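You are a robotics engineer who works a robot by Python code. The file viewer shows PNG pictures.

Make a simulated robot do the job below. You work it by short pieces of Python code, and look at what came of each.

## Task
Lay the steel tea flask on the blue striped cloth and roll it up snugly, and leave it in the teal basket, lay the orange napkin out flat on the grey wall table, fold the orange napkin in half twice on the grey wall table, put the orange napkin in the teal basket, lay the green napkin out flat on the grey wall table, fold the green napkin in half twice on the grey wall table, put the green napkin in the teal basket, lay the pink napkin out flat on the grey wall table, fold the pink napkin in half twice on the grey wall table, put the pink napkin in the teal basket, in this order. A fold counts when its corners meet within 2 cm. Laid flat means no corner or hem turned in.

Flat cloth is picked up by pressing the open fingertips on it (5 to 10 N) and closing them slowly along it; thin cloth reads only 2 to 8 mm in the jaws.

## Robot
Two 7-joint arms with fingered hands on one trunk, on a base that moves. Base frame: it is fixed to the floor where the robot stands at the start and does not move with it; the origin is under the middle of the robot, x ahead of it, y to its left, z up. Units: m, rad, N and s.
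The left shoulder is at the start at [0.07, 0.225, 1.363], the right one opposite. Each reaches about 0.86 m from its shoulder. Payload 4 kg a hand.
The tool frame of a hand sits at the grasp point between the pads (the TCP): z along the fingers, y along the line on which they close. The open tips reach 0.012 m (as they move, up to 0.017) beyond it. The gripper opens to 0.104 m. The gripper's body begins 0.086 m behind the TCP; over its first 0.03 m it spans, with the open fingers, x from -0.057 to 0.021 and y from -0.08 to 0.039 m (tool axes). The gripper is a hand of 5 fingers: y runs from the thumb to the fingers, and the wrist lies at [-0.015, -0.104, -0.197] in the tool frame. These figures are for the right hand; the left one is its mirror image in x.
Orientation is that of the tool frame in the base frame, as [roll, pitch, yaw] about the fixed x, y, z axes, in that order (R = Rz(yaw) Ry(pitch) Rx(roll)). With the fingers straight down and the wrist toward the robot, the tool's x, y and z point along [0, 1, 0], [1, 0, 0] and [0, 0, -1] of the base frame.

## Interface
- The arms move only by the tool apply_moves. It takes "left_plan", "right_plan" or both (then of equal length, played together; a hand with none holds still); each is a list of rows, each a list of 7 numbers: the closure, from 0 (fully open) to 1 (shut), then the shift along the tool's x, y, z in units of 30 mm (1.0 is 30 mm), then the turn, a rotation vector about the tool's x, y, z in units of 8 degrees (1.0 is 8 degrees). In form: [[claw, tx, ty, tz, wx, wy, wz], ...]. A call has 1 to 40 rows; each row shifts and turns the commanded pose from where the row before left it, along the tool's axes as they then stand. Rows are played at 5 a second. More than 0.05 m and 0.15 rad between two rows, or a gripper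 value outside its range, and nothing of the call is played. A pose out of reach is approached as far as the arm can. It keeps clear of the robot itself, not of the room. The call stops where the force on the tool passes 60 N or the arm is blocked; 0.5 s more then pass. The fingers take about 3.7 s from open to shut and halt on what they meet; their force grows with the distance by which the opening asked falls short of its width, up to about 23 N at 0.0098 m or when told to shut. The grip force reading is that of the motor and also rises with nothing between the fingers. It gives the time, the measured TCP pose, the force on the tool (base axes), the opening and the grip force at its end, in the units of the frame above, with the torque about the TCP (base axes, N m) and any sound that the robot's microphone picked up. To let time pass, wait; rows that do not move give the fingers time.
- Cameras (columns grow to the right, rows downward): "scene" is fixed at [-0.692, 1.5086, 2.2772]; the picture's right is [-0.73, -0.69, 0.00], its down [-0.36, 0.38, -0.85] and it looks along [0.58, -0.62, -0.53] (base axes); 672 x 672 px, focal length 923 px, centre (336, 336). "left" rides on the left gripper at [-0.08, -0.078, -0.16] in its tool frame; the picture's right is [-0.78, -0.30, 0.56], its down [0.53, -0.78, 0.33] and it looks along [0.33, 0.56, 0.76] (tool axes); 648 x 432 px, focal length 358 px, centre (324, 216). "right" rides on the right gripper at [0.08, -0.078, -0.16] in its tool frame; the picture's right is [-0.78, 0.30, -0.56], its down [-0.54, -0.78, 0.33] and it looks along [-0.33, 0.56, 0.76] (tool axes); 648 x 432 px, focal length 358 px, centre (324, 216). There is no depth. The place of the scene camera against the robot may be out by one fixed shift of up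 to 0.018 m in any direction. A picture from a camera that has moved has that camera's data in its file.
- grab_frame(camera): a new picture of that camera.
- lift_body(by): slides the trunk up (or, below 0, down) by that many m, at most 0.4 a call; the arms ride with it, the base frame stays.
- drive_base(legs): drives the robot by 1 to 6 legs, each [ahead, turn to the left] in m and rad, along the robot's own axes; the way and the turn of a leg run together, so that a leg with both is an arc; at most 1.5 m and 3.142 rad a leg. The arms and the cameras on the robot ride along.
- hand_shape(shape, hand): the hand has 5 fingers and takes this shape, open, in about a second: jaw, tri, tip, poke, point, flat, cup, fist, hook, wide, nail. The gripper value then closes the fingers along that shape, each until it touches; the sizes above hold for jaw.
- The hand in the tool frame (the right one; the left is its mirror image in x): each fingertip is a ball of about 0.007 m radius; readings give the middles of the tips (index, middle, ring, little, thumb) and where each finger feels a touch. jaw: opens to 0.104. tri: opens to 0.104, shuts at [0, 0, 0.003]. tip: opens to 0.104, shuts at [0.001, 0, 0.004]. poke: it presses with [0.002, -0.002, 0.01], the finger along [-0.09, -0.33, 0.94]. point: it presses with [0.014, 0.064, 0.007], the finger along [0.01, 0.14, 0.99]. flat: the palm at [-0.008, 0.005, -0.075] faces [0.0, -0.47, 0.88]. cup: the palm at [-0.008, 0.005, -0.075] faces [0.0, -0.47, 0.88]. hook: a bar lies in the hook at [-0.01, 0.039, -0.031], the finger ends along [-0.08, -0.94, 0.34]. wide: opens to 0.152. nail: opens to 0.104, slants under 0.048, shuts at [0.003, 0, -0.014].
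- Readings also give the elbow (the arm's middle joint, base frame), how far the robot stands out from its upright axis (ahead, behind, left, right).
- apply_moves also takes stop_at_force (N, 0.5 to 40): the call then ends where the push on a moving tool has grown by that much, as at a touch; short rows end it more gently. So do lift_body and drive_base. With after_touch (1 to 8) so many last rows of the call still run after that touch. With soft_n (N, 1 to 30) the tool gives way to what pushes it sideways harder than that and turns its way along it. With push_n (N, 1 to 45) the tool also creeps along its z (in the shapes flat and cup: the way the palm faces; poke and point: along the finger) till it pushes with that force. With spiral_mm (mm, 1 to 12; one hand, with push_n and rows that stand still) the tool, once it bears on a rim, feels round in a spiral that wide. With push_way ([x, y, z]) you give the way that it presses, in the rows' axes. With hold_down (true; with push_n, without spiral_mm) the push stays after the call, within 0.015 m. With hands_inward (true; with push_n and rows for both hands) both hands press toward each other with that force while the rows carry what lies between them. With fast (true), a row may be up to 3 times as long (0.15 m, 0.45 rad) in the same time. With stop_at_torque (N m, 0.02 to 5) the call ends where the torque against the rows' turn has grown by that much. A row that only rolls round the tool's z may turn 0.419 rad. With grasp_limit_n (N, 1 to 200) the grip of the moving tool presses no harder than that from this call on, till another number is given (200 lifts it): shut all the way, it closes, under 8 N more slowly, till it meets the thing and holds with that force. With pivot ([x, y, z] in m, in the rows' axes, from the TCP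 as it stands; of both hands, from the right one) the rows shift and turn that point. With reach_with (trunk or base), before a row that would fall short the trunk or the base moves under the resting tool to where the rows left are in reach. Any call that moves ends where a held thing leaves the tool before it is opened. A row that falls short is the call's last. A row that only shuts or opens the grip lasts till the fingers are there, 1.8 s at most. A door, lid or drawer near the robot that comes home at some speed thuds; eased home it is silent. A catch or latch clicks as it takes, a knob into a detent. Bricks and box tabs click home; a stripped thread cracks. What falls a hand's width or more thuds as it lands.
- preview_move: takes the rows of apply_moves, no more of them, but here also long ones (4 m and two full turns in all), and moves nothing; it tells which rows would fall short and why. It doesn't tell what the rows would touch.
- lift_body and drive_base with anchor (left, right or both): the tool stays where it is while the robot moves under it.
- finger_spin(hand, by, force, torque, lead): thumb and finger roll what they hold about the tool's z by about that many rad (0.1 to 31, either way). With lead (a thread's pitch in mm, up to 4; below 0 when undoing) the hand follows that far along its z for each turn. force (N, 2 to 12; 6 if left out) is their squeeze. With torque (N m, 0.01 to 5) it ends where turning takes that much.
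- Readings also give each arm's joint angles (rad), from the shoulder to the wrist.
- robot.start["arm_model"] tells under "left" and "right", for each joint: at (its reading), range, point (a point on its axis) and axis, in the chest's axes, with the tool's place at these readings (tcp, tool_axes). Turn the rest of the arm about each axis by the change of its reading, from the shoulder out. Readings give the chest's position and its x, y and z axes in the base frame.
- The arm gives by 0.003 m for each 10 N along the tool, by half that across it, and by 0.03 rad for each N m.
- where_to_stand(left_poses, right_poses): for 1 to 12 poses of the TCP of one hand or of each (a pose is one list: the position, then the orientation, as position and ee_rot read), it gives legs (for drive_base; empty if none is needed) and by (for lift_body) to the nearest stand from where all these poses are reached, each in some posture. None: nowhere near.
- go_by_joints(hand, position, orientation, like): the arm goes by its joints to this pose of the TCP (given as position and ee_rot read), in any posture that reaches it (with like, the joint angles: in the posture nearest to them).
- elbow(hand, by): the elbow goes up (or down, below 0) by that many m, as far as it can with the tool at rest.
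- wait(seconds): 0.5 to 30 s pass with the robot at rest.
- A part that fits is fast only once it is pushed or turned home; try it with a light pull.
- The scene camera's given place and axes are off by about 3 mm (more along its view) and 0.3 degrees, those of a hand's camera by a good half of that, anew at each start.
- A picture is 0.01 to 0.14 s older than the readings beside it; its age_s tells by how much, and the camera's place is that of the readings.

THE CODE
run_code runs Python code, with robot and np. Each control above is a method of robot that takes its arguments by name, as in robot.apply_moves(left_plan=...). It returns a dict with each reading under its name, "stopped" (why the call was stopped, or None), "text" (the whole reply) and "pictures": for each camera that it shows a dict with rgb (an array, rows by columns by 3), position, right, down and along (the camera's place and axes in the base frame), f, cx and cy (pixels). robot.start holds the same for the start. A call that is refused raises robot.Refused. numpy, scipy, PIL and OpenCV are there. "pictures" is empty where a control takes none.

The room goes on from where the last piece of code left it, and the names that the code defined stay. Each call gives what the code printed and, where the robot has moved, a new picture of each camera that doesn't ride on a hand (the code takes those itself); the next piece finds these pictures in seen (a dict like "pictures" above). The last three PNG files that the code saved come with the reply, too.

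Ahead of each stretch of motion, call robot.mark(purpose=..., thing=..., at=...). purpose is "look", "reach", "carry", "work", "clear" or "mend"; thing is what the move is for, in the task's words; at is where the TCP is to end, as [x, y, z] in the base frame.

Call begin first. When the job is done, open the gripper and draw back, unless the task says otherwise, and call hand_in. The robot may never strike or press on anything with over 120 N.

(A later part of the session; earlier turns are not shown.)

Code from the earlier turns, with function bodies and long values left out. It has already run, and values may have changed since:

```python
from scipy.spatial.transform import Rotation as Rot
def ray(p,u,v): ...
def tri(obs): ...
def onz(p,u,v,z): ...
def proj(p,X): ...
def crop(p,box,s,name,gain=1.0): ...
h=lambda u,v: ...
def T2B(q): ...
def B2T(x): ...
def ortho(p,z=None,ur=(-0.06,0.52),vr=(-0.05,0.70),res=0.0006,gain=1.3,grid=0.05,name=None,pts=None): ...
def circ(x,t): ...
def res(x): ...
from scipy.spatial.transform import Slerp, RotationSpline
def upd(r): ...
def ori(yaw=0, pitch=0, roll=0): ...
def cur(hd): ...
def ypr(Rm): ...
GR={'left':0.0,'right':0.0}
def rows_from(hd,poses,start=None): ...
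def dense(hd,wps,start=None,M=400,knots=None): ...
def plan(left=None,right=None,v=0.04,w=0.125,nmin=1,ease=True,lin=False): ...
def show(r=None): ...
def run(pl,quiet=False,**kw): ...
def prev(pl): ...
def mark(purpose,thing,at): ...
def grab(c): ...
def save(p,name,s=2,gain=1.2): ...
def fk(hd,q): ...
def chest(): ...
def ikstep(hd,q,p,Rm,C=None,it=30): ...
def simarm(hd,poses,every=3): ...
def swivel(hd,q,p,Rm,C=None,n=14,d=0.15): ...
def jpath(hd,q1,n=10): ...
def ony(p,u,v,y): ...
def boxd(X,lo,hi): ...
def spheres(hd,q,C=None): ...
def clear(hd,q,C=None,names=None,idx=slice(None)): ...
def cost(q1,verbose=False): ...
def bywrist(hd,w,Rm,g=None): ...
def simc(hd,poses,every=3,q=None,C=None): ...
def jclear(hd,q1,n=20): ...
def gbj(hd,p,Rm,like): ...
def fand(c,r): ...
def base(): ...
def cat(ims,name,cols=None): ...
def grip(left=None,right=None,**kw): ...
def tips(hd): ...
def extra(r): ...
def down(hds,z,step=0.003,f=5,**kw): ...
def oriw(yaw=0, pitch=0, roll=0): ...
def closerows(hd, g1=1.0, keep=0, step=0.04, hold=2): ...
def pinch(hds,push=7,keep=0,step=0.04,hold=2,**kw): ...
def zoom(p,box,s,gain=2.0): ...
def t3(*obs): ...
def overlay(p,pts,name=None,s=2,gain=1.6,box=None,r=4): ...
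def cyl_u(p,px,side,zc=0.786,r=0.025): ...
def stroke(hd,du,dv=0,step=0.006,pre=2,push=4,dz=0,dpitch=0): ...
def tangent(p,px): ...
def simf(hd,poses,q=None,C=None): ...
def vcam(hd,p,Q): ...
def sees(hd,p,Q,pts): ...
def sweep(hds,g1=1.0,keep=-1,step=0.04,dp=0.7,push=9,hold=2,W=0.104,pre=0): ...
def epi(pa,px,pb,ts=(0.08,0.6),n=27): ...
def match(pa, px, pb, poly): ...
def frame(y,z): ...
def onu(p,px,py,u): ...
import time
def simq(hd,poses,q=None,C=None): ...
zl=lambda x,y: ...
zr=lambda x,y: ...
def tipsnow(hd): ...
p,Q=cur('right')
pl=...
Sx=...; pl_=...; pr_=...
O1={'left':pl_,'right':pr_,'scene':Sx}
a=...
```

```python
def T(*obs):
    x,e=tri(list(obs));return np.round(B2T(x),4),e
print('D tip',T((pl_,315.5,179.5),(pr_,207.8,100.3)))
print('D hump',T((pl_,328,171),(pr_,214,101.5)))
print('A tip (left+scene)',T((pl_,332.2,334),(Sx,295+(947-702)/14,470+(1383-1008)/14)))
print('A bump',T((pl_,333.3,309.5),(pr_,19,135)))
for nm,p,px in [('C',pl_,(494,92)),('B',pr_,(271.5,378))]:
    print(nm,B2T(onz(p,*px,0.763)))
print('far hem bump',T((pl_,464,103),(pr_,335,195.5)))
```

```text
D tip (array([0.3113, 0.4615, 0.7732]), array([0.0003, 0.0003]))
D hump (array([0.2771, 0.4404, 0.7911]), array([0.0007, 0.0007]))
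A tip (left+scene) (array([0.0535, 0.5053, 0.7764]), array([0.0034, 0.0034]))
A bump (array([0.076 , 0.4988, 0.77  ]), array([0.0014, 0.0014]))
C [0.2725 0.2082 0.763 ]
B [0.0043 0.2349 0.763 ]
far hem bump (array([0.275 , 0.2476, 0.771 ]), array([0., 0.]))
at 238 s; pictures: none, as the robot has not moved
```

```python
def tcp_for(hd,Q,pt,g,which='index'):
    # TCP so that the middle of the given fingertip is at pt, shape tip at closure g
    y=0.052*(1-g)+0.007
    t=np.array([0,y if which=='index' else -y,0.0036])
    return np.asarray(pt,float)-Q@t
Q=ori(8,-9,-8)
p1=tcp_for('left',Q,(0.25,0.432,0.782),0.5)
pl=plan(left=[((0.13,0.45,0.84),ori(-2,6,-9),0.5),(p1+[-0.008,0,0.015],Q,0.5),(p1,Q,0.5)],v=0.035)
Qs,e,elb,mn=simq('left',pl['left']);print(np.round(Qs[-1],2),e,np.round(elb,2),mn,p1)
prev(pl)
```

```text
[ 0.57  0.1  -0.54  1.18  0.2  -1.16  0.63] 7.893368721024263e-05 [-0.15  0.58  0.99] {'wall': 0.372, 'back': 0.161, 'shelf': 0.067, 'basket': 0.089, 'table': 0.009, 'fan': 0.185} [0.2181 0.4287 0.7906]
8 rows: ['every row is in reach']
at 238 s; pictures: scene
```

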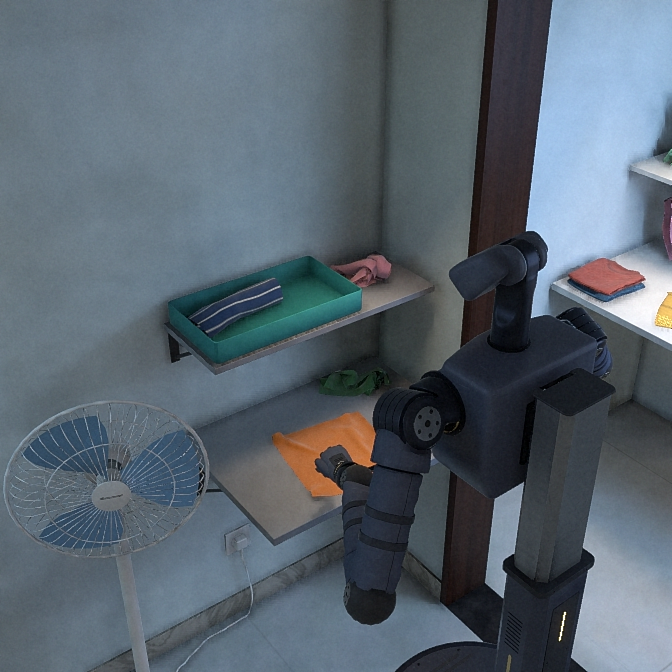

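```python
mark('work','orange napkin',tcp_for('left',Q,(0.305,0.455,0.77),0.5))
r=run(pl,quiet=True)
a=[zoom(grab('left'),(230,120,470,300),3,1.4)]
pl=plan(left=[(tcp_for('left',Q,(0.258,0.434,0.7705),0.5),Q),(tcp_for('left',Q,(0.285,0.445,0.7695),0.5),Q),(tcp_for('left',Q,(0.303,0.455,0.7695),0.5),Q)],v=0.008,lin=True)
r=run(pl);extra(r)
a+=[zoom(grab('left'),(230,120,470,300),3,1.4),zoom(grab('right'),(150,60,270,150),6,1.3)]
p,_=cur('left')
r=run(plan(left=[(p+[-0.005,0,0.03],Q),(p+[-0.06,0.01,0.06],ori(3,0,-9))],v=0.025),quiet=True);time.sleep(1)
a+=[zoom(grab('left'),(230,60,470,240),3,1.4),zoom(grab('right'),(150,60,270,150),6,1.3),zoom(O1['right'],(150,60,270,150),6,1.3)]
cat(a,'z.png',2)
```

```text
left p [0.2718 0.4517 0.7786] ypr [ 8.2 -9.1 -8.1] w 0.0513 gf 0.1 F [-0.3 -0.4  0. ] elb [-0.098  0.579  1.028] q [0.733, 0.086, -0.569, 0.864, 0.302, -1.0, 0.557]
right p [0.0004 0.251  0.8603] ypr [11.9 24.9 10. ] w 0.0511 gf 0.0 F [ 1.3 -0.4  1.3] elb [-0.208 -0.124  1.054] q [0.471, 0.846, -1.513, 2.224, -0.588, -1.143, 1.716]
stopped None clock 242.5 chest [-0.3959  0.3303  1.2619]
 err left [ 0.0007 -0.0001  0.0005] 0.2
['left_ft_torque: [-0.19, -0.06, 0.11]', 'left_shape: tip', 'left_fingertips: [[0.0001, 0.0325, 0.0036], [0.0099, -0.0035, -0.0469], [0.025, -0.007, -0.0547], [0.0359, -0.008, -0.0626], [0.0004, -0.034, 0.0029]]', 'right_ft_torque: [-0.36, 0.54, 0.36]', 'right_shape: tip', 'right_fingertips: [[0.0, 0.0333, 0.0039], [-0.0092, -0.0045, -0.0474], [-0.0245, -0.0073, -0.056], [-0.036, -0.0084, -0.0621], [0.0001, -0.0336, 0.0032]]']
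at 244 s; pictures: scene, z.png
```

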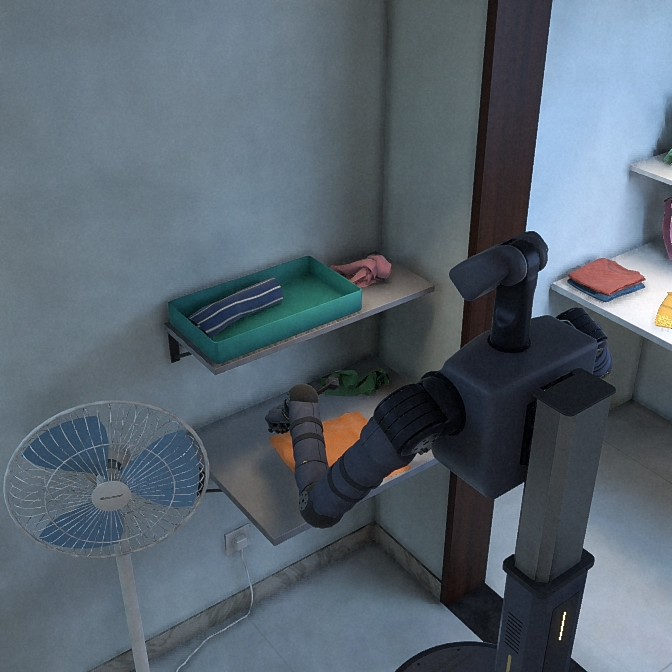

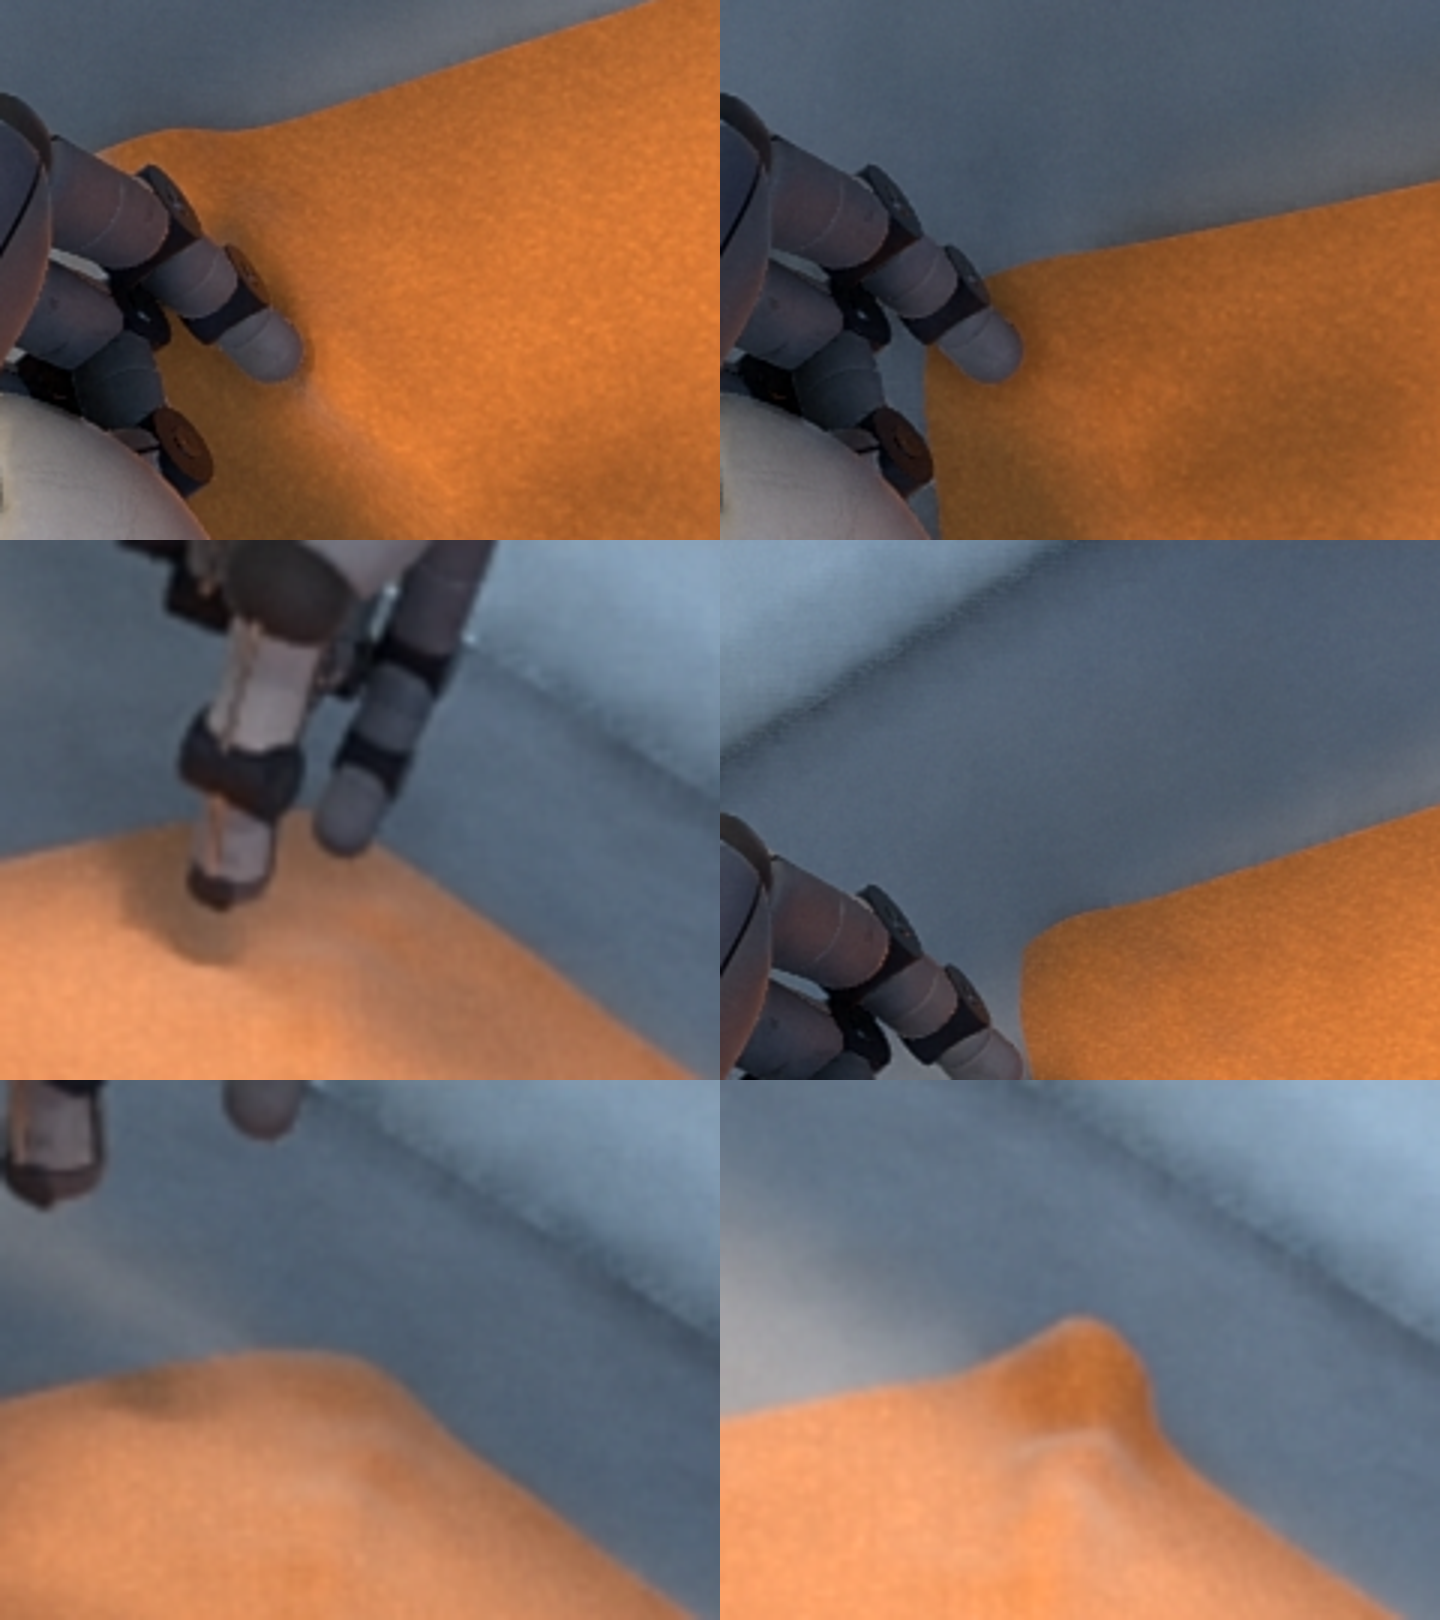

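```python
pl_=grab('left'); pr_=grab('right');Sx=grab('scene')
cat([ortho(pl_,z=0.763,ur=(0.23,0.35),vr=(0.39,0.51),res=0.0002,gain=1.5,grid=0.02),ortho(pr_,z=0.763,ur=(0.23,0.35),vr=(0.39,0.51),res=0.0002,gain=1.2,grid=0.02),zoom(Sx,(255,415,305,465),12,1.3),zoom(pl_,(315,165,375,225),10,1.8)],'z.png',2)
```

```text
at 244 s; pictures: z.png
```

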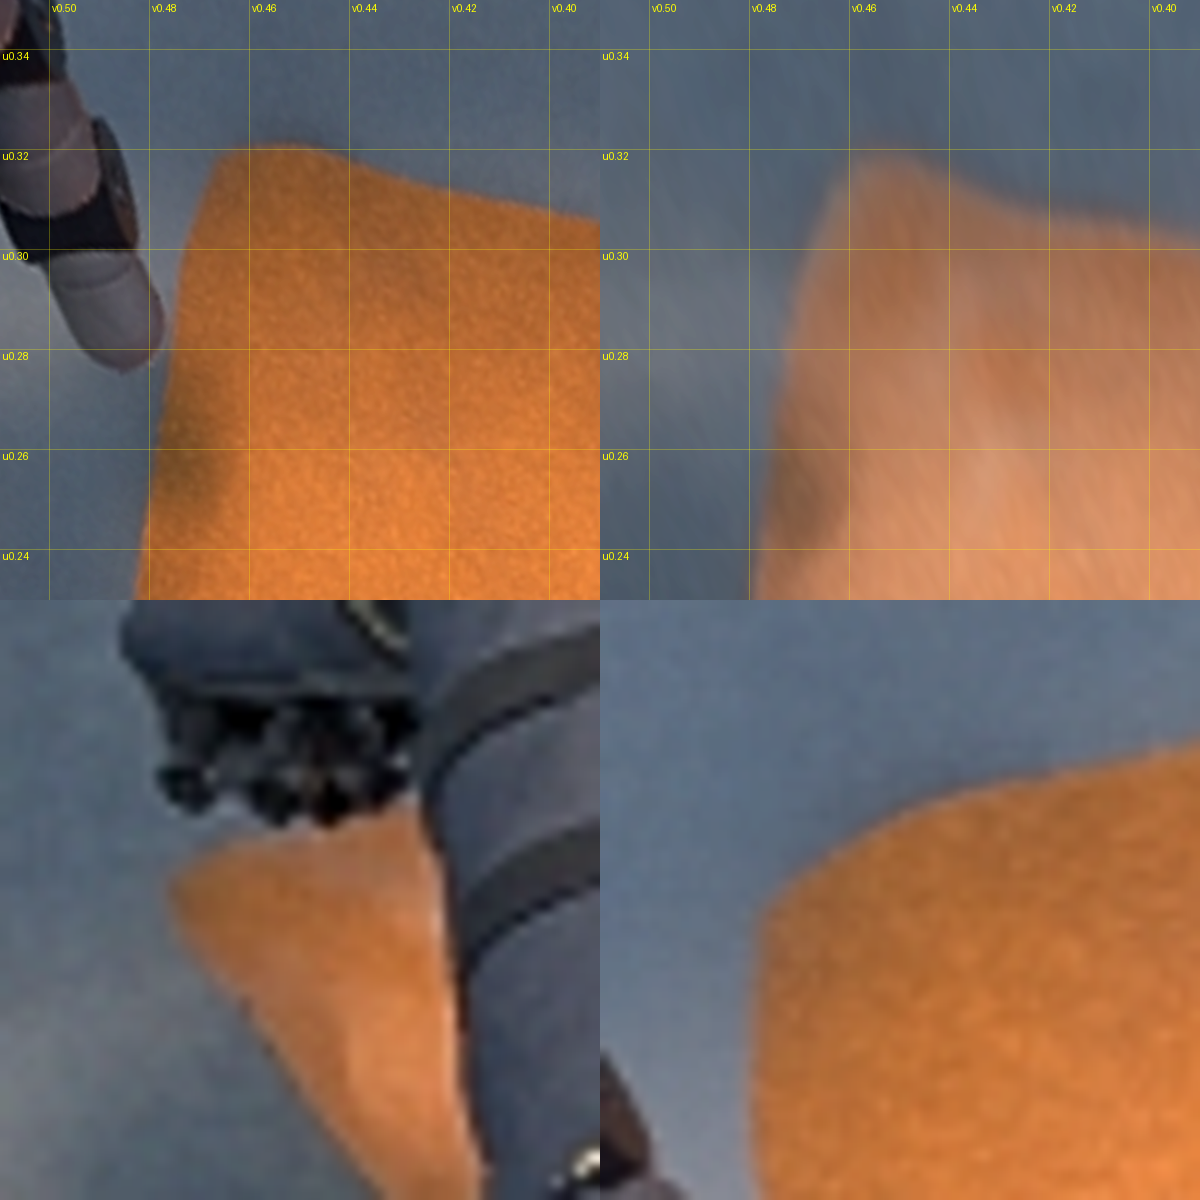

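```python
g=0.5
QL0,QR0=ori(-10,-6,-8),ori(10,-6,8)
QL1,QR1=ori(-12,40,-10),ori(12,40,10)
iL,iR=np.array([0.076,0.477,0.7695]),np.array([0.032,0.257,0.7695])
eL,eR=np.array([0.003,0.487,0.7695]),np.array([0.003,0.263,0.7695])
up=np.array([0,0,1.0])
plA=plan(left=[(tcp_for('left',QL0,iL+[0.02,0,0.035],g),QL0,g),(tcp_for('left',QL0,iL+0.004*up,g),QL0,g)],right=[(tcp_for('right',QR0,iR+[0,0,0.035],g),QR0,g),(tcp_for('right',QR0,iR+0.004*up,g),QR0,g)],v=0.03)
def lin(hd,Q0,Q1,a,b,n,g0,g1=None,which='index'):
    g1=g0 if g1 is None else g1;sl=Slerp([0,1],Rot.from_matrix([Q0,Q1]));o=[]
    for i in range(1,n+1):
        s=i/n;Q=sl(s).as_matrix();gg=g0+(g1-g0)*s
        o.append((tcp_for(hd,Q,np.asarray(a)*(1-s)+np.asarray(b)*s,gg,which),Q,gg))
    return o
seq={}
for hd,Q0,Q1,i0,e0 in (('left',QL0,QL1,iL,eL),('right',QR0,QR1,iR,eR)):
    seq[hd]=plA[hd]+lin(hd,Q0,Q0,i0,e0,8,g)+lin(hd,Q0,Q1,e0,e0+[-0.004,0,0.002],8,g)+lin(hd,Q1,Q1,e0+[-0.004,0,0.002],e0+[-0.004,0,0.002],4,g,1.0)
    p=seq[hd][-1][0]
    s=1 if hd=='left' else -1
    for u,z,pi in [(0.0,0.80,36),(0.03,0.84,30),(0.07,0.865,24),(0.11,0.865,16),(0.15,0.845,8),(0.19,0.815,2),(0.21,0.79,-4)]:
        seq[hd].append((np.array([u,p[1],z]),ori(-10*s,pi,-12*s),1))
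    Qs,e,elb,mn=simq(hd,seq[hd]);print(hd,e,mn);print(np.round(Qs[::3],2))
```

```text
left 0.0001798532363191427 {'wall': 0.412, 'back': 0.166, 'shelf': 0.086, 'basket': 0.109, 'table': -0.002, 'fan': 0.095}
[[ 0.46  0.29 -0.55  1.52  0.26 -1.16  0.61]
 [ 0.3   0.43 -0.55  1.77  0.36 -1.21  0.55]
 [ 0.14  0.52 -0.57  1.87  0.4  -1.15  0.5 ]
 [ 0.07  0.54 -0.57  1.9   0.36 -1.1   0.52]
 [-0.01  0.58 -0.56  1.98  0.33 -1.09  0.55]
 [-0.1   0.62 -0.55  2.05  0.3  -1.07  0.58]
 [-0.34  0.57 -0.46  2.04 -0.02 -0.65  0.67]
 [-0.53  0.35 -0.28  1.9  -0.34 -0.16  0.71]
 [-0.56  0.16 -0.14  1.75 -0.44  0.19  0.65]
 [-0.53  0.19 -0.16  1.79 -0.43  0.13  0.68]
 [-0.1   0.62 -0.49  2.08 -0.02 -0.67  0.82]
 [ 0.54  0.53 -0.78  1.47  0.62 -0.86  0.5 ]]
right 0.00019238934206492465 {'wall': 0.081, 'back': 0.166, 'shelf': 0.086, 'basket': 0.114, 'table': -0.002, 'fan': 0.452}
[[ 0.5   0.84 -1.5   2.22 -0.49 -1.14  1.68]
 [ 0.64  0.82 -1.49  2.19 -0.04 -1.15  1.51]
 [ 0.71  0.74 -1.51  2.01  0.27 -1.09  1.39]
 [ 0.68  0.73 -1.52  1.98  0.22 -1.07  1.41]
 [ 0.66  0.73 -1.53  2.01  0.19 -1.09  1.42]
 [ 0.64  0.73 -1.54  2.03  0.17 -1.11  1.44]
 [ 0.45  0.75 -1.54  2.02 -0.4  -1.06  1.68]
 [ 0.28  0.71 -1.54  1.88 -0.95 -1.07  1.97]
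 [ 0.23  0.65 -1.55  1.73 -1.25 -1.14  2.17]
 [ 0.26  0.66 -1.53  1.77 -1.21 -1.12  2.13]
 [ 0.55  0.76 -1.37  2.07 -0.37 -1.03  1.64]
 [ 0.94  0.57 -1.46  1.48  0.53 -0.75  1.18]]
at 244 s; pictures: none, as the robot has not moved
```

```python
if prev(plA):
    mark('reach','orange napkin',plA['right'][-1][0])
    r=run(plA,quiet=True)
    mark('work','orange napkin',tcp_for('right',QR0,eR,g))
    pl={}
    for hd,Q0,i0,e0 in (('left',QL0,iL,eL),('right',QR0,iR,eR)):
        p,Qc=cur(hd);n=9
        pl[hd]=[(p,Qc,g)]*3+[(p+(e0-i0)*(i+1)/n,Qc,g) for i in range(n)]
    r=run(pl,push_n=5);extra(r)
    print(tips('left')[[0,4]],tips('right')[[0,4]])
    pl_=grab('left'); pr_=grab('right')
    save(pl_,'l.png',2,1.2); save(pr_,'r.png',2,1.2)
```

```text
8 rows: ['every row is in reach']
left p [-0.0284  0.4924  0.7754] ypr [-10.   -6.   -8.4] w 0.0521 gf 0.1 F [ 2.1 -0.2  1.8] elb [-0.348  0.74   0.988] q [-0.108, 0.623, -0.555, 2.056, 0.286, -1.059, 0.593]
right p [-0.0302  0.2572  0.7746] ypr [ 9.9 -6.2  7.8] w 0.0515 gf 0.0 F [ 0.9 -2.5  1.3] elb [-0.164 -0.095  1.053] q [0.621, 0.733, -1.532, 2.039, 0.143, -1.119, 1.445]
stopped None clock 248.9 chest [-0.396   0.3303  1.2627]
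 err left [ 0.0001 -0.0018 -0.0051] 0.3
 err right [-0.0013  0.0007 -0.0048] 0.1
['left_ft_torque: [-0.01, -0.11, 0.03]', 'left_shape: tip', 'left_fingertips: [[-0.0009, 0.0332, 0.004], [0.0099, -0.0035, -0.0469], [0.025, -0.007, -0.0547], [0.0359, -0.008, -0.0626], [0.0004, -0.034, 0.0029]]', 'right_ft_torque: [0.28, 0.43, 0.28]', 'right_shape: tip', 'right_fingertips: [[0.0003, 0.032, 0.0037], [-0.0092, -0.0045, -0.0474], [-0.0245, -0.0073, -0.056], [-0.036, -0.0084, -0.0621], [0.0001, -0.0336, 0.0032]]']
[[ 0.0034  0.4848  0.7682]
 [-0.0619  0.4988  0.776 ]] [[ 0.0006  0.2639  0.7676]
 [-0.0634  0.2515  0.775 ]]
at 249 s; pictures: scene, l.png, r.png
```

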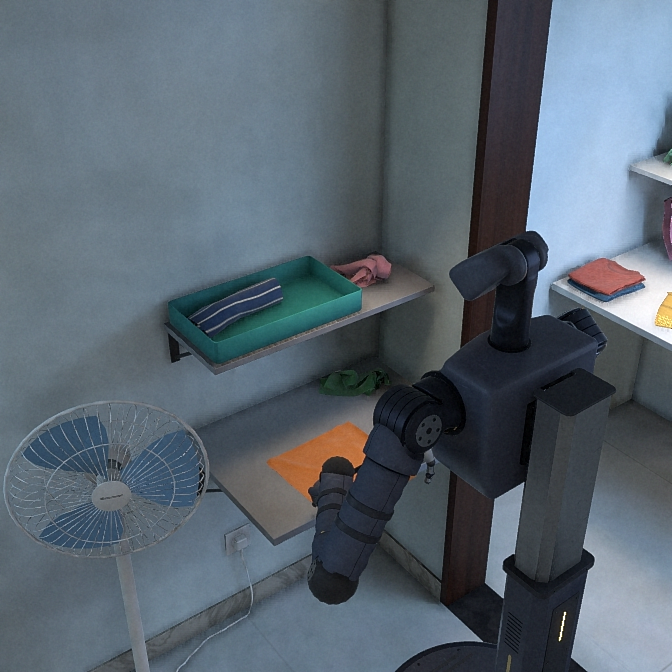

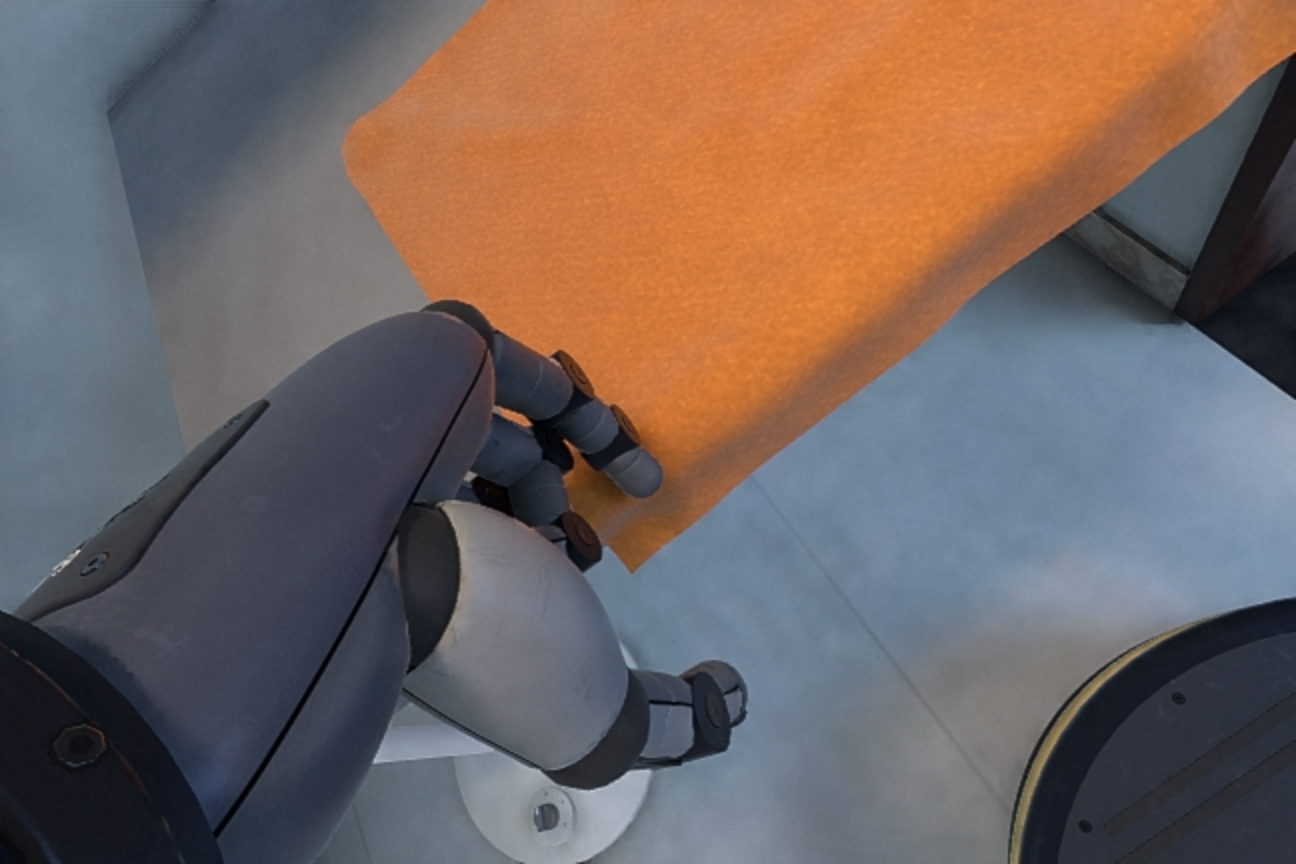

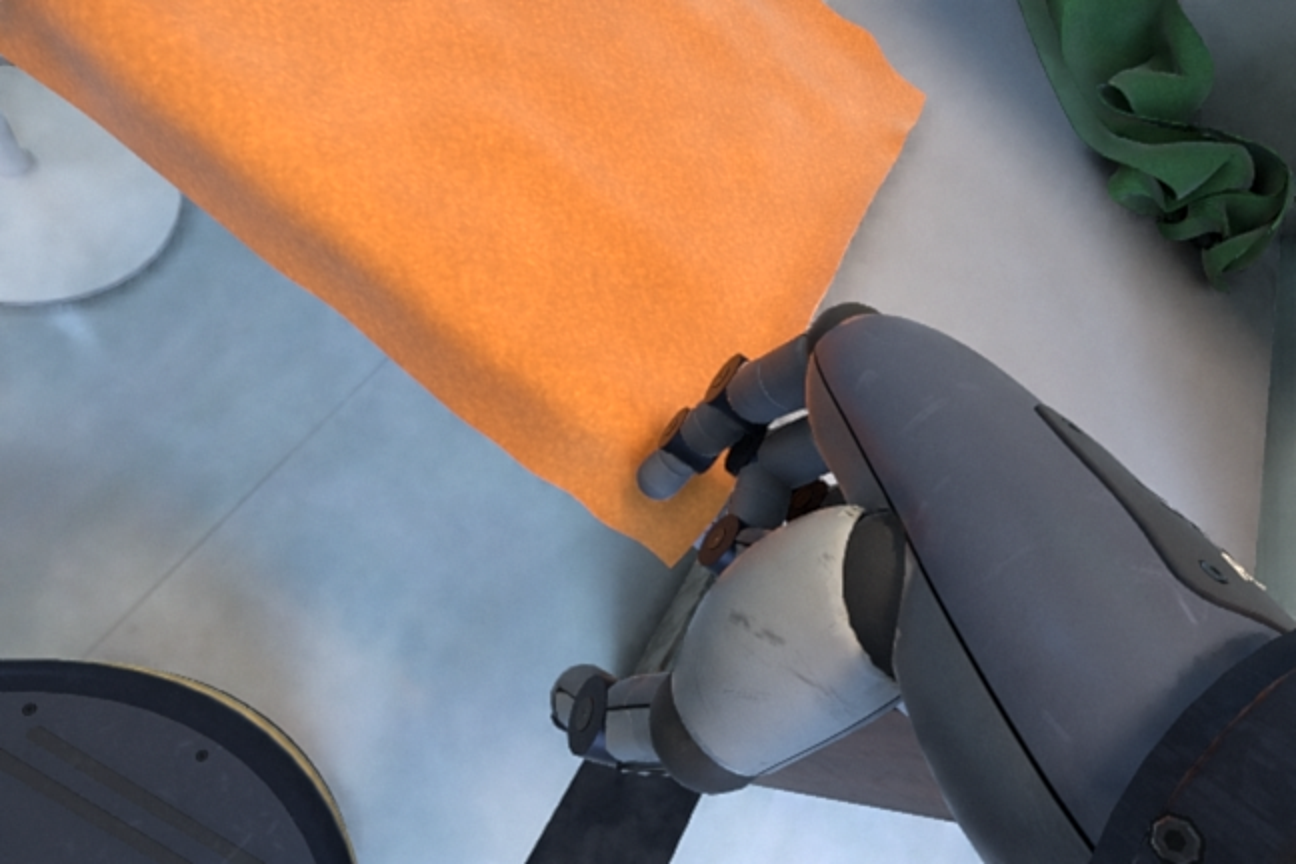

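```python
O2={'left':pl_,'right':pr_}
for nm,p,px in (('A',pl_,(633/2,572/2)),('B',pr_,(669/2,567/2))):
    for z in (0.763,0.755,0.748,0.742): 
        X=B2T(onz(p,*px,z));print(nm,np.round(X,4),round(float(np.hypot(X[0],X[2]-0.762)),4))
print('D',B2T(onz(pl_,172.5,66,0.766)),'C',B2T(onz(pr_,463,48.5,0.763)))
Sx=grab('scene')
cat([ortho(pl_,z=0.763,ur=(-0.07,0.30),vr=(0.18,0.56),res=0.0006,gain=1.1),ortho(pr_,z=0.763,ur=(-0.07,0.30),vr=(0.18,0.56),res=0.0006,gain=1.1)],'o.png')
zoom(Sx,(380,440,450,510),10,1.5).save('z.png')
```

```text
A [-0.0211  0.5053  0.763 ] 0.0211
A [-0.0178  0.5076  0.755 ] 0.0191
A [-0.0149  0.5096  0.748 ] 0.0205
A [-0.0125  0.5114  0.742 ] 0.0236
B [-0.0195  0.245   0.763 ] 0.0195
B [-0.0161  0.2426  0.755 ] 0.0176
B [-0.0132  0.2405  0.748 ] 0.0192
B [-0.0106  0.2386  0.742 ] 0.0226
D [0.2415 0.5145 0.766 ] C [0.2541 0.2549 0.763 ]
at 249 s; pictures: o.png, z.png
```

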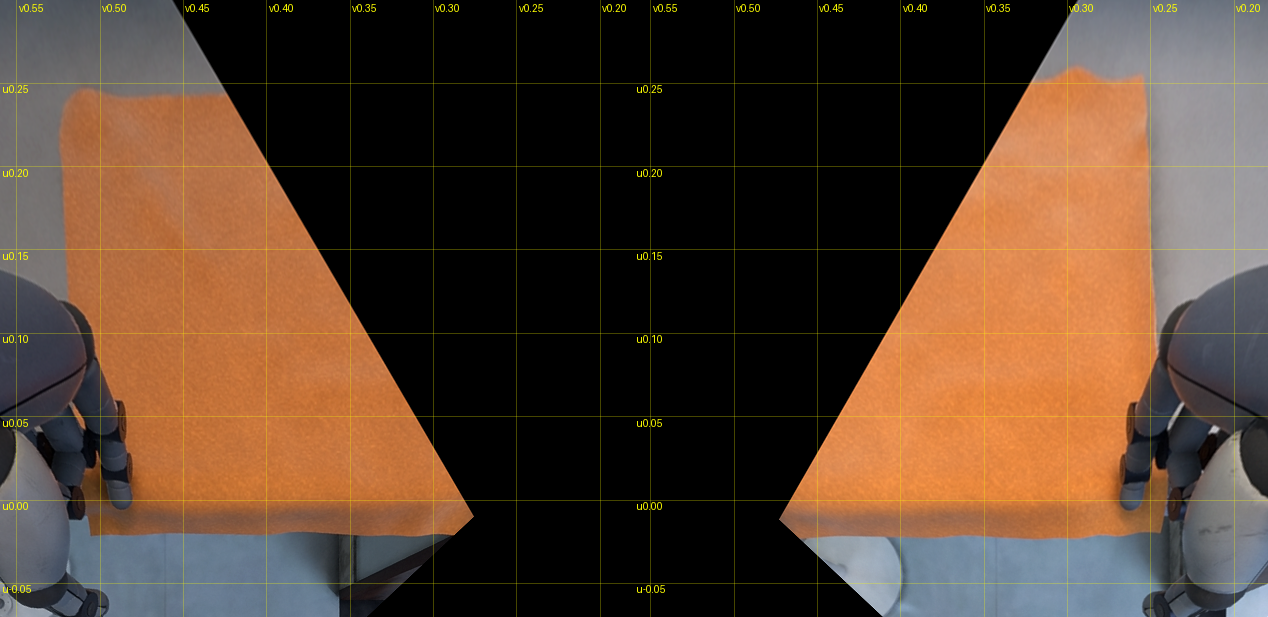

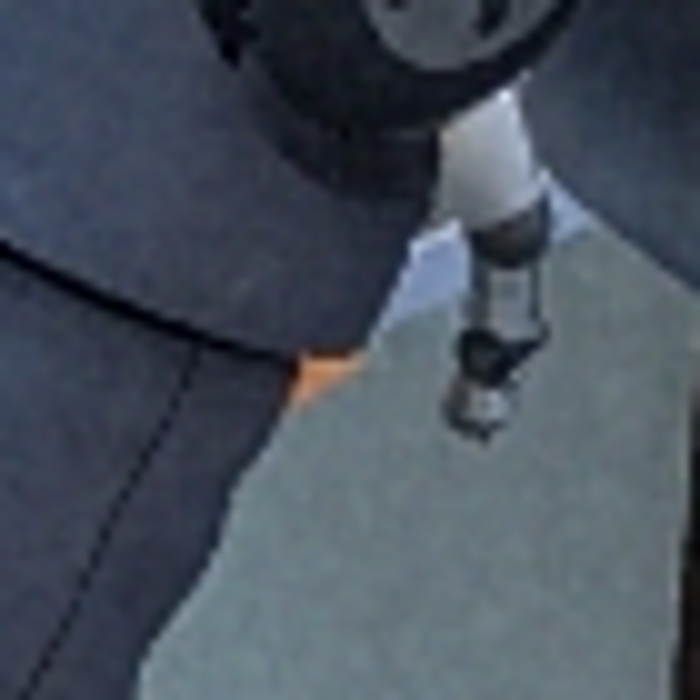

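```python
QL1,QR1=ori(-12,42,-10),ori(12,42,10)
pl={}
for hd,Q1 in (('left',QL1),('right',QR1)):
    p,Qc=cur(hd);e0=tips(hd)[0]
    pl[hd]=lin(hd,Qc,Q1,e0+[0,0,0.002],e0+[0.0,0,0.005],8,g)
if prev(pl):
    mark('reach','orange napkin',pl['right'][-1][0])
    r=run(pl)
    print(tips('left')[[0,4]],tips('right')[[0,4]])
    pl_=grab('left'); pr_=grab('right')
    save(pl_,'l.png',2,1.2); save(pr_,'r.png',2,1.2)
```

```text
8 rows: ['every row is in reach']
left p [-0.0251  0.488   0.7525] ypr [-12.   41.6  -9.9] w 0.0517 gf 0.1 F [ 2.5  0.2 -0.5] elb [-0.494  0.591  0.977] q [-0.574, 0.122, -0.115, 1.717, -0.435, 0.269, 0.614]
right p [-0.026   0.2618  0.7544] ypr [12.1 42.4  9.8] w 0.0511 gf 0.0 F [ 1.2 -1.9  1.9] elb [-0.258 -0.07   0.991] q [0.211, 0.634, -1.562, 1.689, -1.326, -1.18, 2.215]
stopped None clock 251.5 chest [-0.3959  0.3306  1.2629]
 err left [-0.0014  0.0009 -0.0016] 0.4
 err right [0.0004 0.0002 0.0009] 0.5
[[ 0.0015  0.4858  0.7707]
 [-0.0489  0.4892  0.7281]] [[ 0.0004  0.2643  0.7732]
 [-0.0491  0.2613  0.7297]]
at 252 s; pictures: scene, l.png, r.png
```

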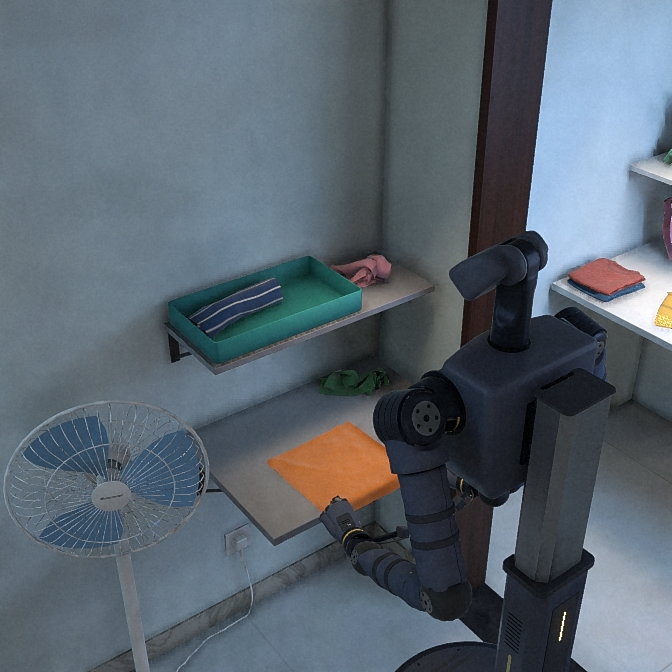

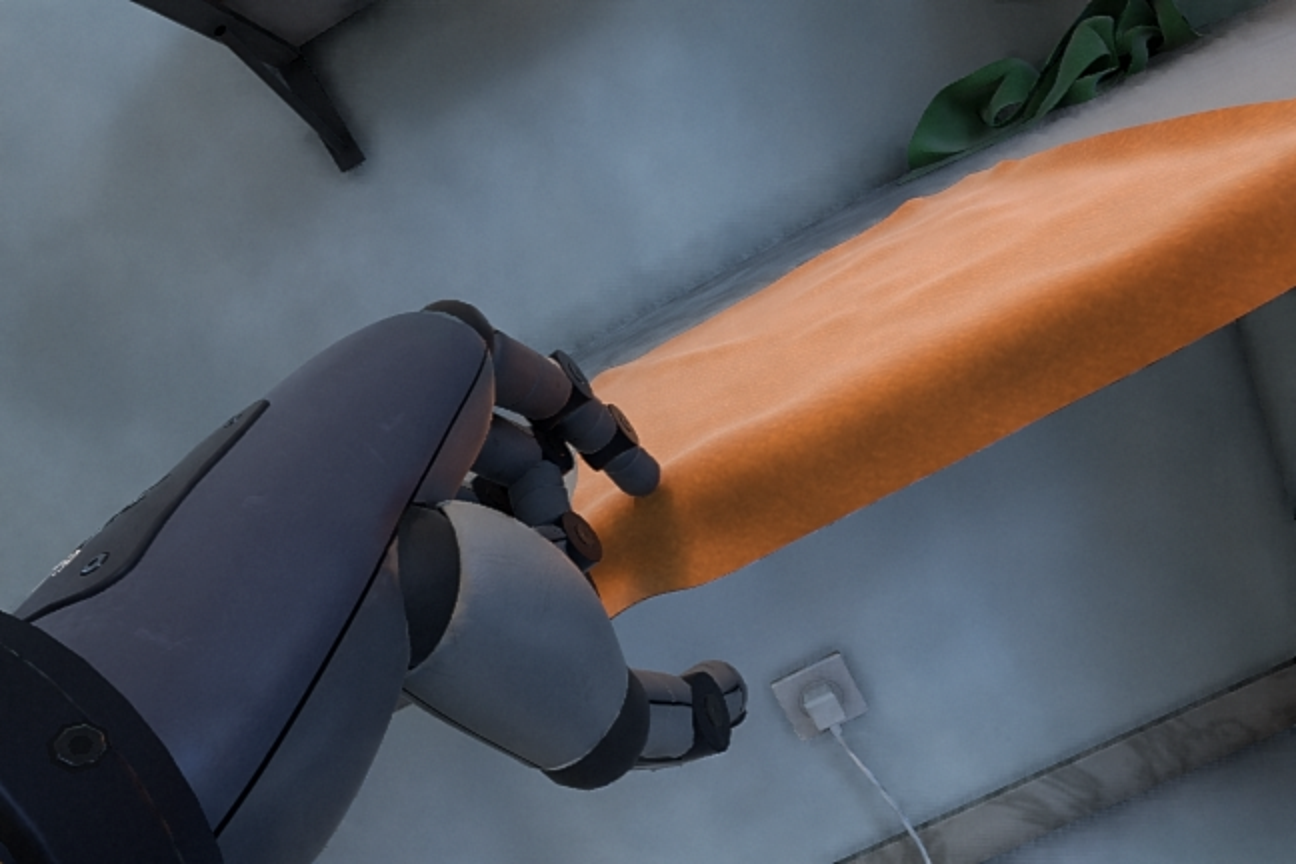

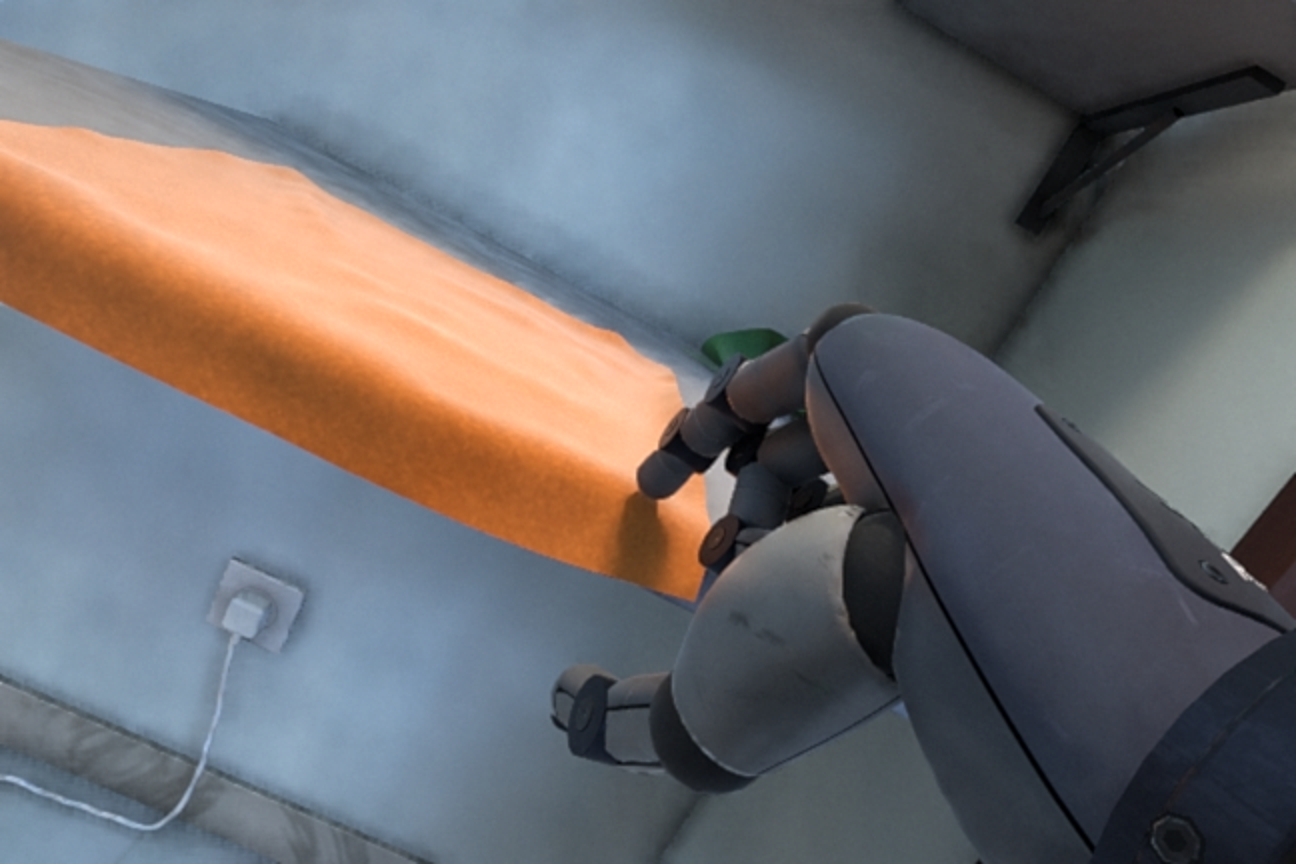

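```python
O3={'left':pl_,'right':pr_}
print('A',t3((O2['left'],633,572),(pl_,610,619)))
print('B',t3((O2['right'],669,567),(pr_,697,603)))
hl=[(612,617),(640,600),(690,589),(740,570),(830,522),(940,470),(1060,408),(1170,352),(1296,287)]
for px in [(665,545),(700,517),(750,477),(830,415),(920,345)]:
    print('L',match(O2['left'],px,pl_,hl))
hr=[(697,603),(650,588),(600,573),(530,550),(440,512),(330,462),(200,400),(0,302)]
for px in [(640,541),(610,525),(570,495),(525,465),(440,400)]:
    print('R',match(O2['right'],px,pr_,hr))
cat([zoom(pl_,(270,220,400,370),5,1.8),zoom(pr_,(260,220,390,370),5,1.6)],'z.png')
```

```text
A (array([-0.0112,  0.5128,  0.7387]), array([0.0004, 0.0004]))
B (array([-0.0124,  0.2387,  0.746 ]), array([0.0011, 0.0011]))
L (array([-0.0105,  0.4985,  0.7384]), np.float64(0.1))
L (array([-0.0086,  0.4845,  0.7342]), np.float64(0.3))
L (array([-0.0078,  0.4635,  0.7327]), np.float64(0.9))
L (array([-0.0083,  0.431 ,  0.7333]), np.float64(0.7))
L (array([-0.0084,  0.3958,  0.7333]), np.float64(0.9))
R (array([-0.01  ,  0.2515,  0.7426]), np.float64(0.1))
R (array([-0.0116,  0.2624,  0.7414]), np.float64(0.1))
R (array([-0.0108,  0.2781,  0.7384]), np.float64(0.2))
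R (array([-0.0116,  0.2953,  0.7368]), np.float64(0.7))
R (array([-0.0113,  0.3287,  0.7348]), np.float64(0.9))
at 252 s; pictures: z.png
```

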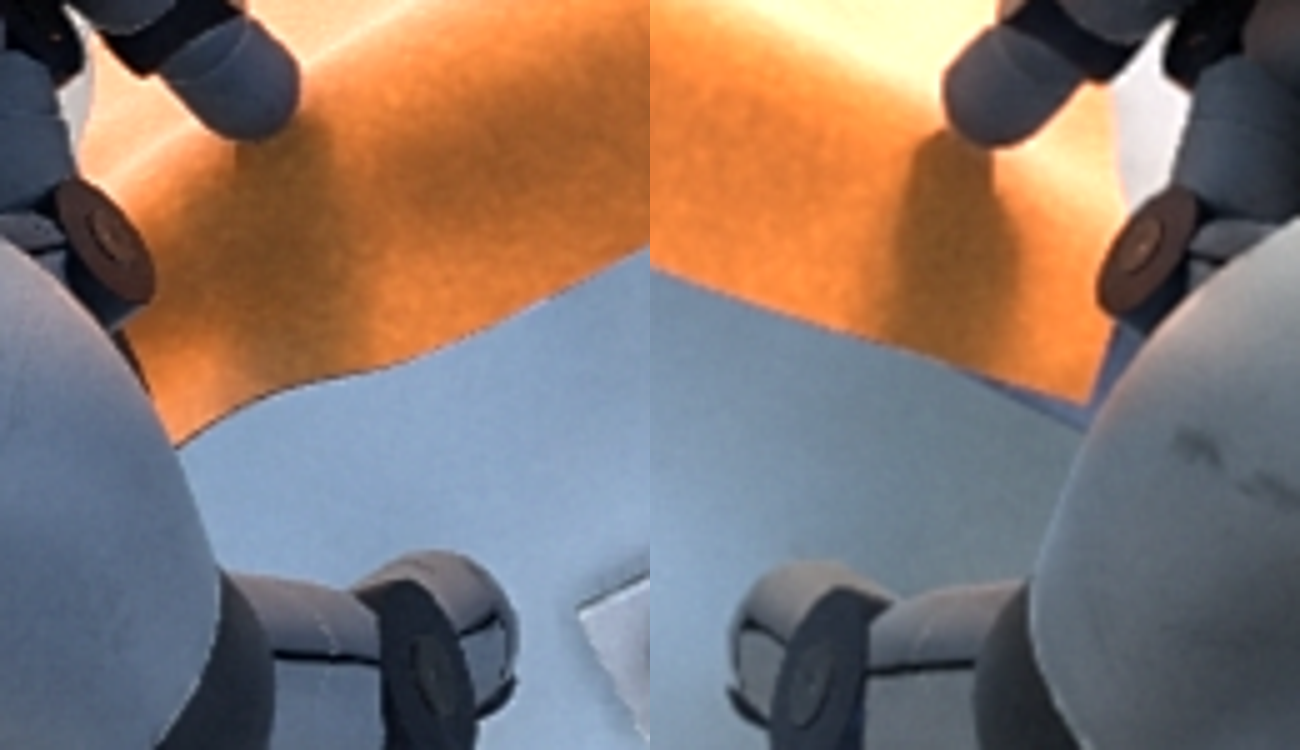

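```python
print('lower edge',onu(pr_,260+(965-650)/5,220+376/5,0.0),onu(pr_,260+(1080-650)/5,220+430/5,0.0))
print(onu(O1['right'],100,307,0.0),onu(O1['right'],100,286,0.0))
def thumb_plan(hd,v,W,yaw,roll,step=0.006):
    # W: rows (u,z,g,pitch) for the middle of the thumb tip
    p,Qc=cur(hd);t=tips(hd)[4];W=np.array([(t[0],t[2],GR[hd],ypr(Qc)[1])]+list(W));o=[]
    return W,t[1]
WL=[(-0.027,0.714,0.40,48),(0.004,0.716,0.38,50),(0.003,0.7235,0.42,50),(-0.006,0.729,0.5,50),(-0.0125,0.7385,0.6,50),(-0.0155,0.749,0.70,50)]
WR=[(-0.027,0.718,0.42,45),(0.001,0.719,0.40,46),(-0.001,0.7265,0.44,46),(-0.007,0.732,0.52,46),(-0.011,0.740,0.6,46),(-0.0135,0.749,0.70,46)]
NS=[3,4,2,2,2,2]
def scoop(WL,WR,NS,vL,vR):
    pl={}
    for hd,W,s,v in (('left',WL,1,vL),('right',WR,-1,vR)):
        p,Q0=cur(hd);a=tips(hd)[4];g0=GR[hd];pl[hd]=[]
        for (u,z,g1,pi),n in zip(W,NS):
            Q1=ori(-12*s,pi,-10*s);b=np.array([u,v,z])
            pl[hd]+=lin(hd,Q0,Q1,a,b,n,g0,g1,'thumb');Q0,a,g0=Q1,b,g1
    return pl
pl=scoop(WL,WR,NS,0.491,0.259)
for hd in pl:
    Qs,e,elb,mn=simq(hd,pl[hd]);print(hd,e,np.round(Qs[-1],2),np.round(elb,2))
    print(np.round([p+Q@[0,0.052*(1-g_)+0.007,0.0036] for p,Q,g_ in pl[hd]],3)[:,[0,2]].T)
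prev(pl)
```

```text
lower edge [0.     0.2498 0.7366] [0.     0.2337 0.737 ]
[0.     0.3594 0.7438] [0.     0.3632 0.7639]
left 8.586420303108067e-05 [-0.51  0.05 -0.05  1.63 -0.42  0.44  0.57] [-0.48  0.57  0.96]
[[0.009 0.017 0.025 0.033 0.04  0.048 0.056 0.054 0.052 0.045 0.037 0.031
  0.024 0.019 0.014]
 [0.771 0.77  0.77  0.771 0.773 0.774 0.775 0.777 0.78  0.779 0.779 0.78
  0.78  0.782 0.783]]
right 0.00013486212669057063 [ 0.25  0.63 -1.54  1.66 -1.34 -1.17  2.25] [-0.25 -0.07  0.99]
[[0.009 0.018 0.026 0.033 0.041 0.048 0.055 0.052 0.05  0.044 0.038 0.033
  0.028 0.023 0.018]
 [0.772 0.771 0.77  0.771 0.771 0.772 0.773 0.775 0.778 0.777 0.777 0.778
  0.779 0.78  0.781]]
15 rows: ['every row is in reach']
at 252 s; pictures: scene
```

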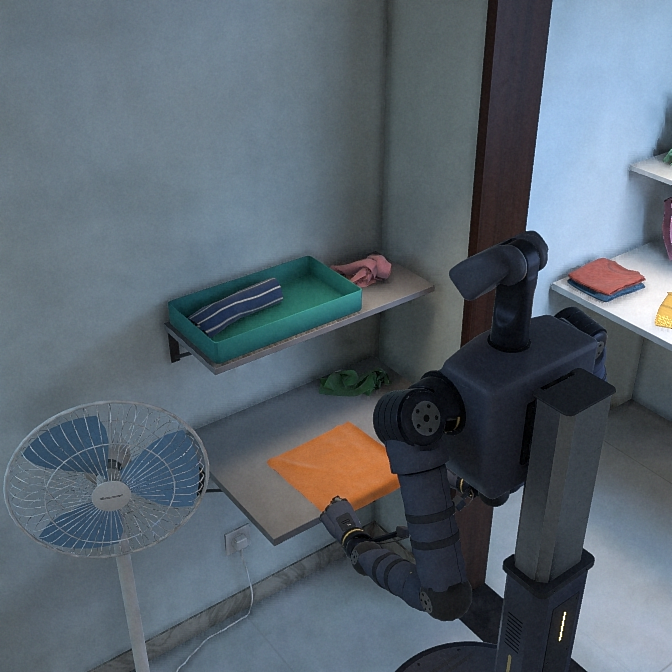

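```python
cl=vcam('left',(-0.0502,0.5042,0.8595),ori(-5.8,-8.2,-15.2));pR=np.array([-0.1156,0.4016,0.6556]);QR=ori(-20.1,-10.3,45);cr=vcam('right',pR,QR)
for nm,a,b in [('mid DIP',(1088,618),(718,545)),('mid PIP',(1053,566),(745,452)),('thumb IP',(1102,733),(592,705)),('thumb tip',(1056,718),(588,684)),('index tip',(992,595),(658,480)),('index DIP',(998,570),(672,432)),('index PIP',(1030,537),(722,378))]:
    X,e=t3((cl,*a),(cr,*b));print(nm,np.round((X-pR)@QR,4),e)
```

```text
mid DIP [-0.0019  0.0004 -0.0347] [0.0011 0.0011]
mid PIP [-0.0023  0.0276 -0.0333] [0.0001 0.0001]
thumb IP [ 0.0096 -0.0425 -0.0221] [0. 0.]
thumb tip [ 0.0008 -0.0318  0.0002] [0.0009 0.0009]
index tip [ 0.0021  0.028  -0.0002] [0.0003 0.0003]
index DIP [ 0.0098  0.0345 -0.0143] [0.0004 0.0004]
index PIP [ 0.0135  0.039  -0.0388] [0.0005 0.0005]
at 252 s; pictures: none, as the robot has not moved
```

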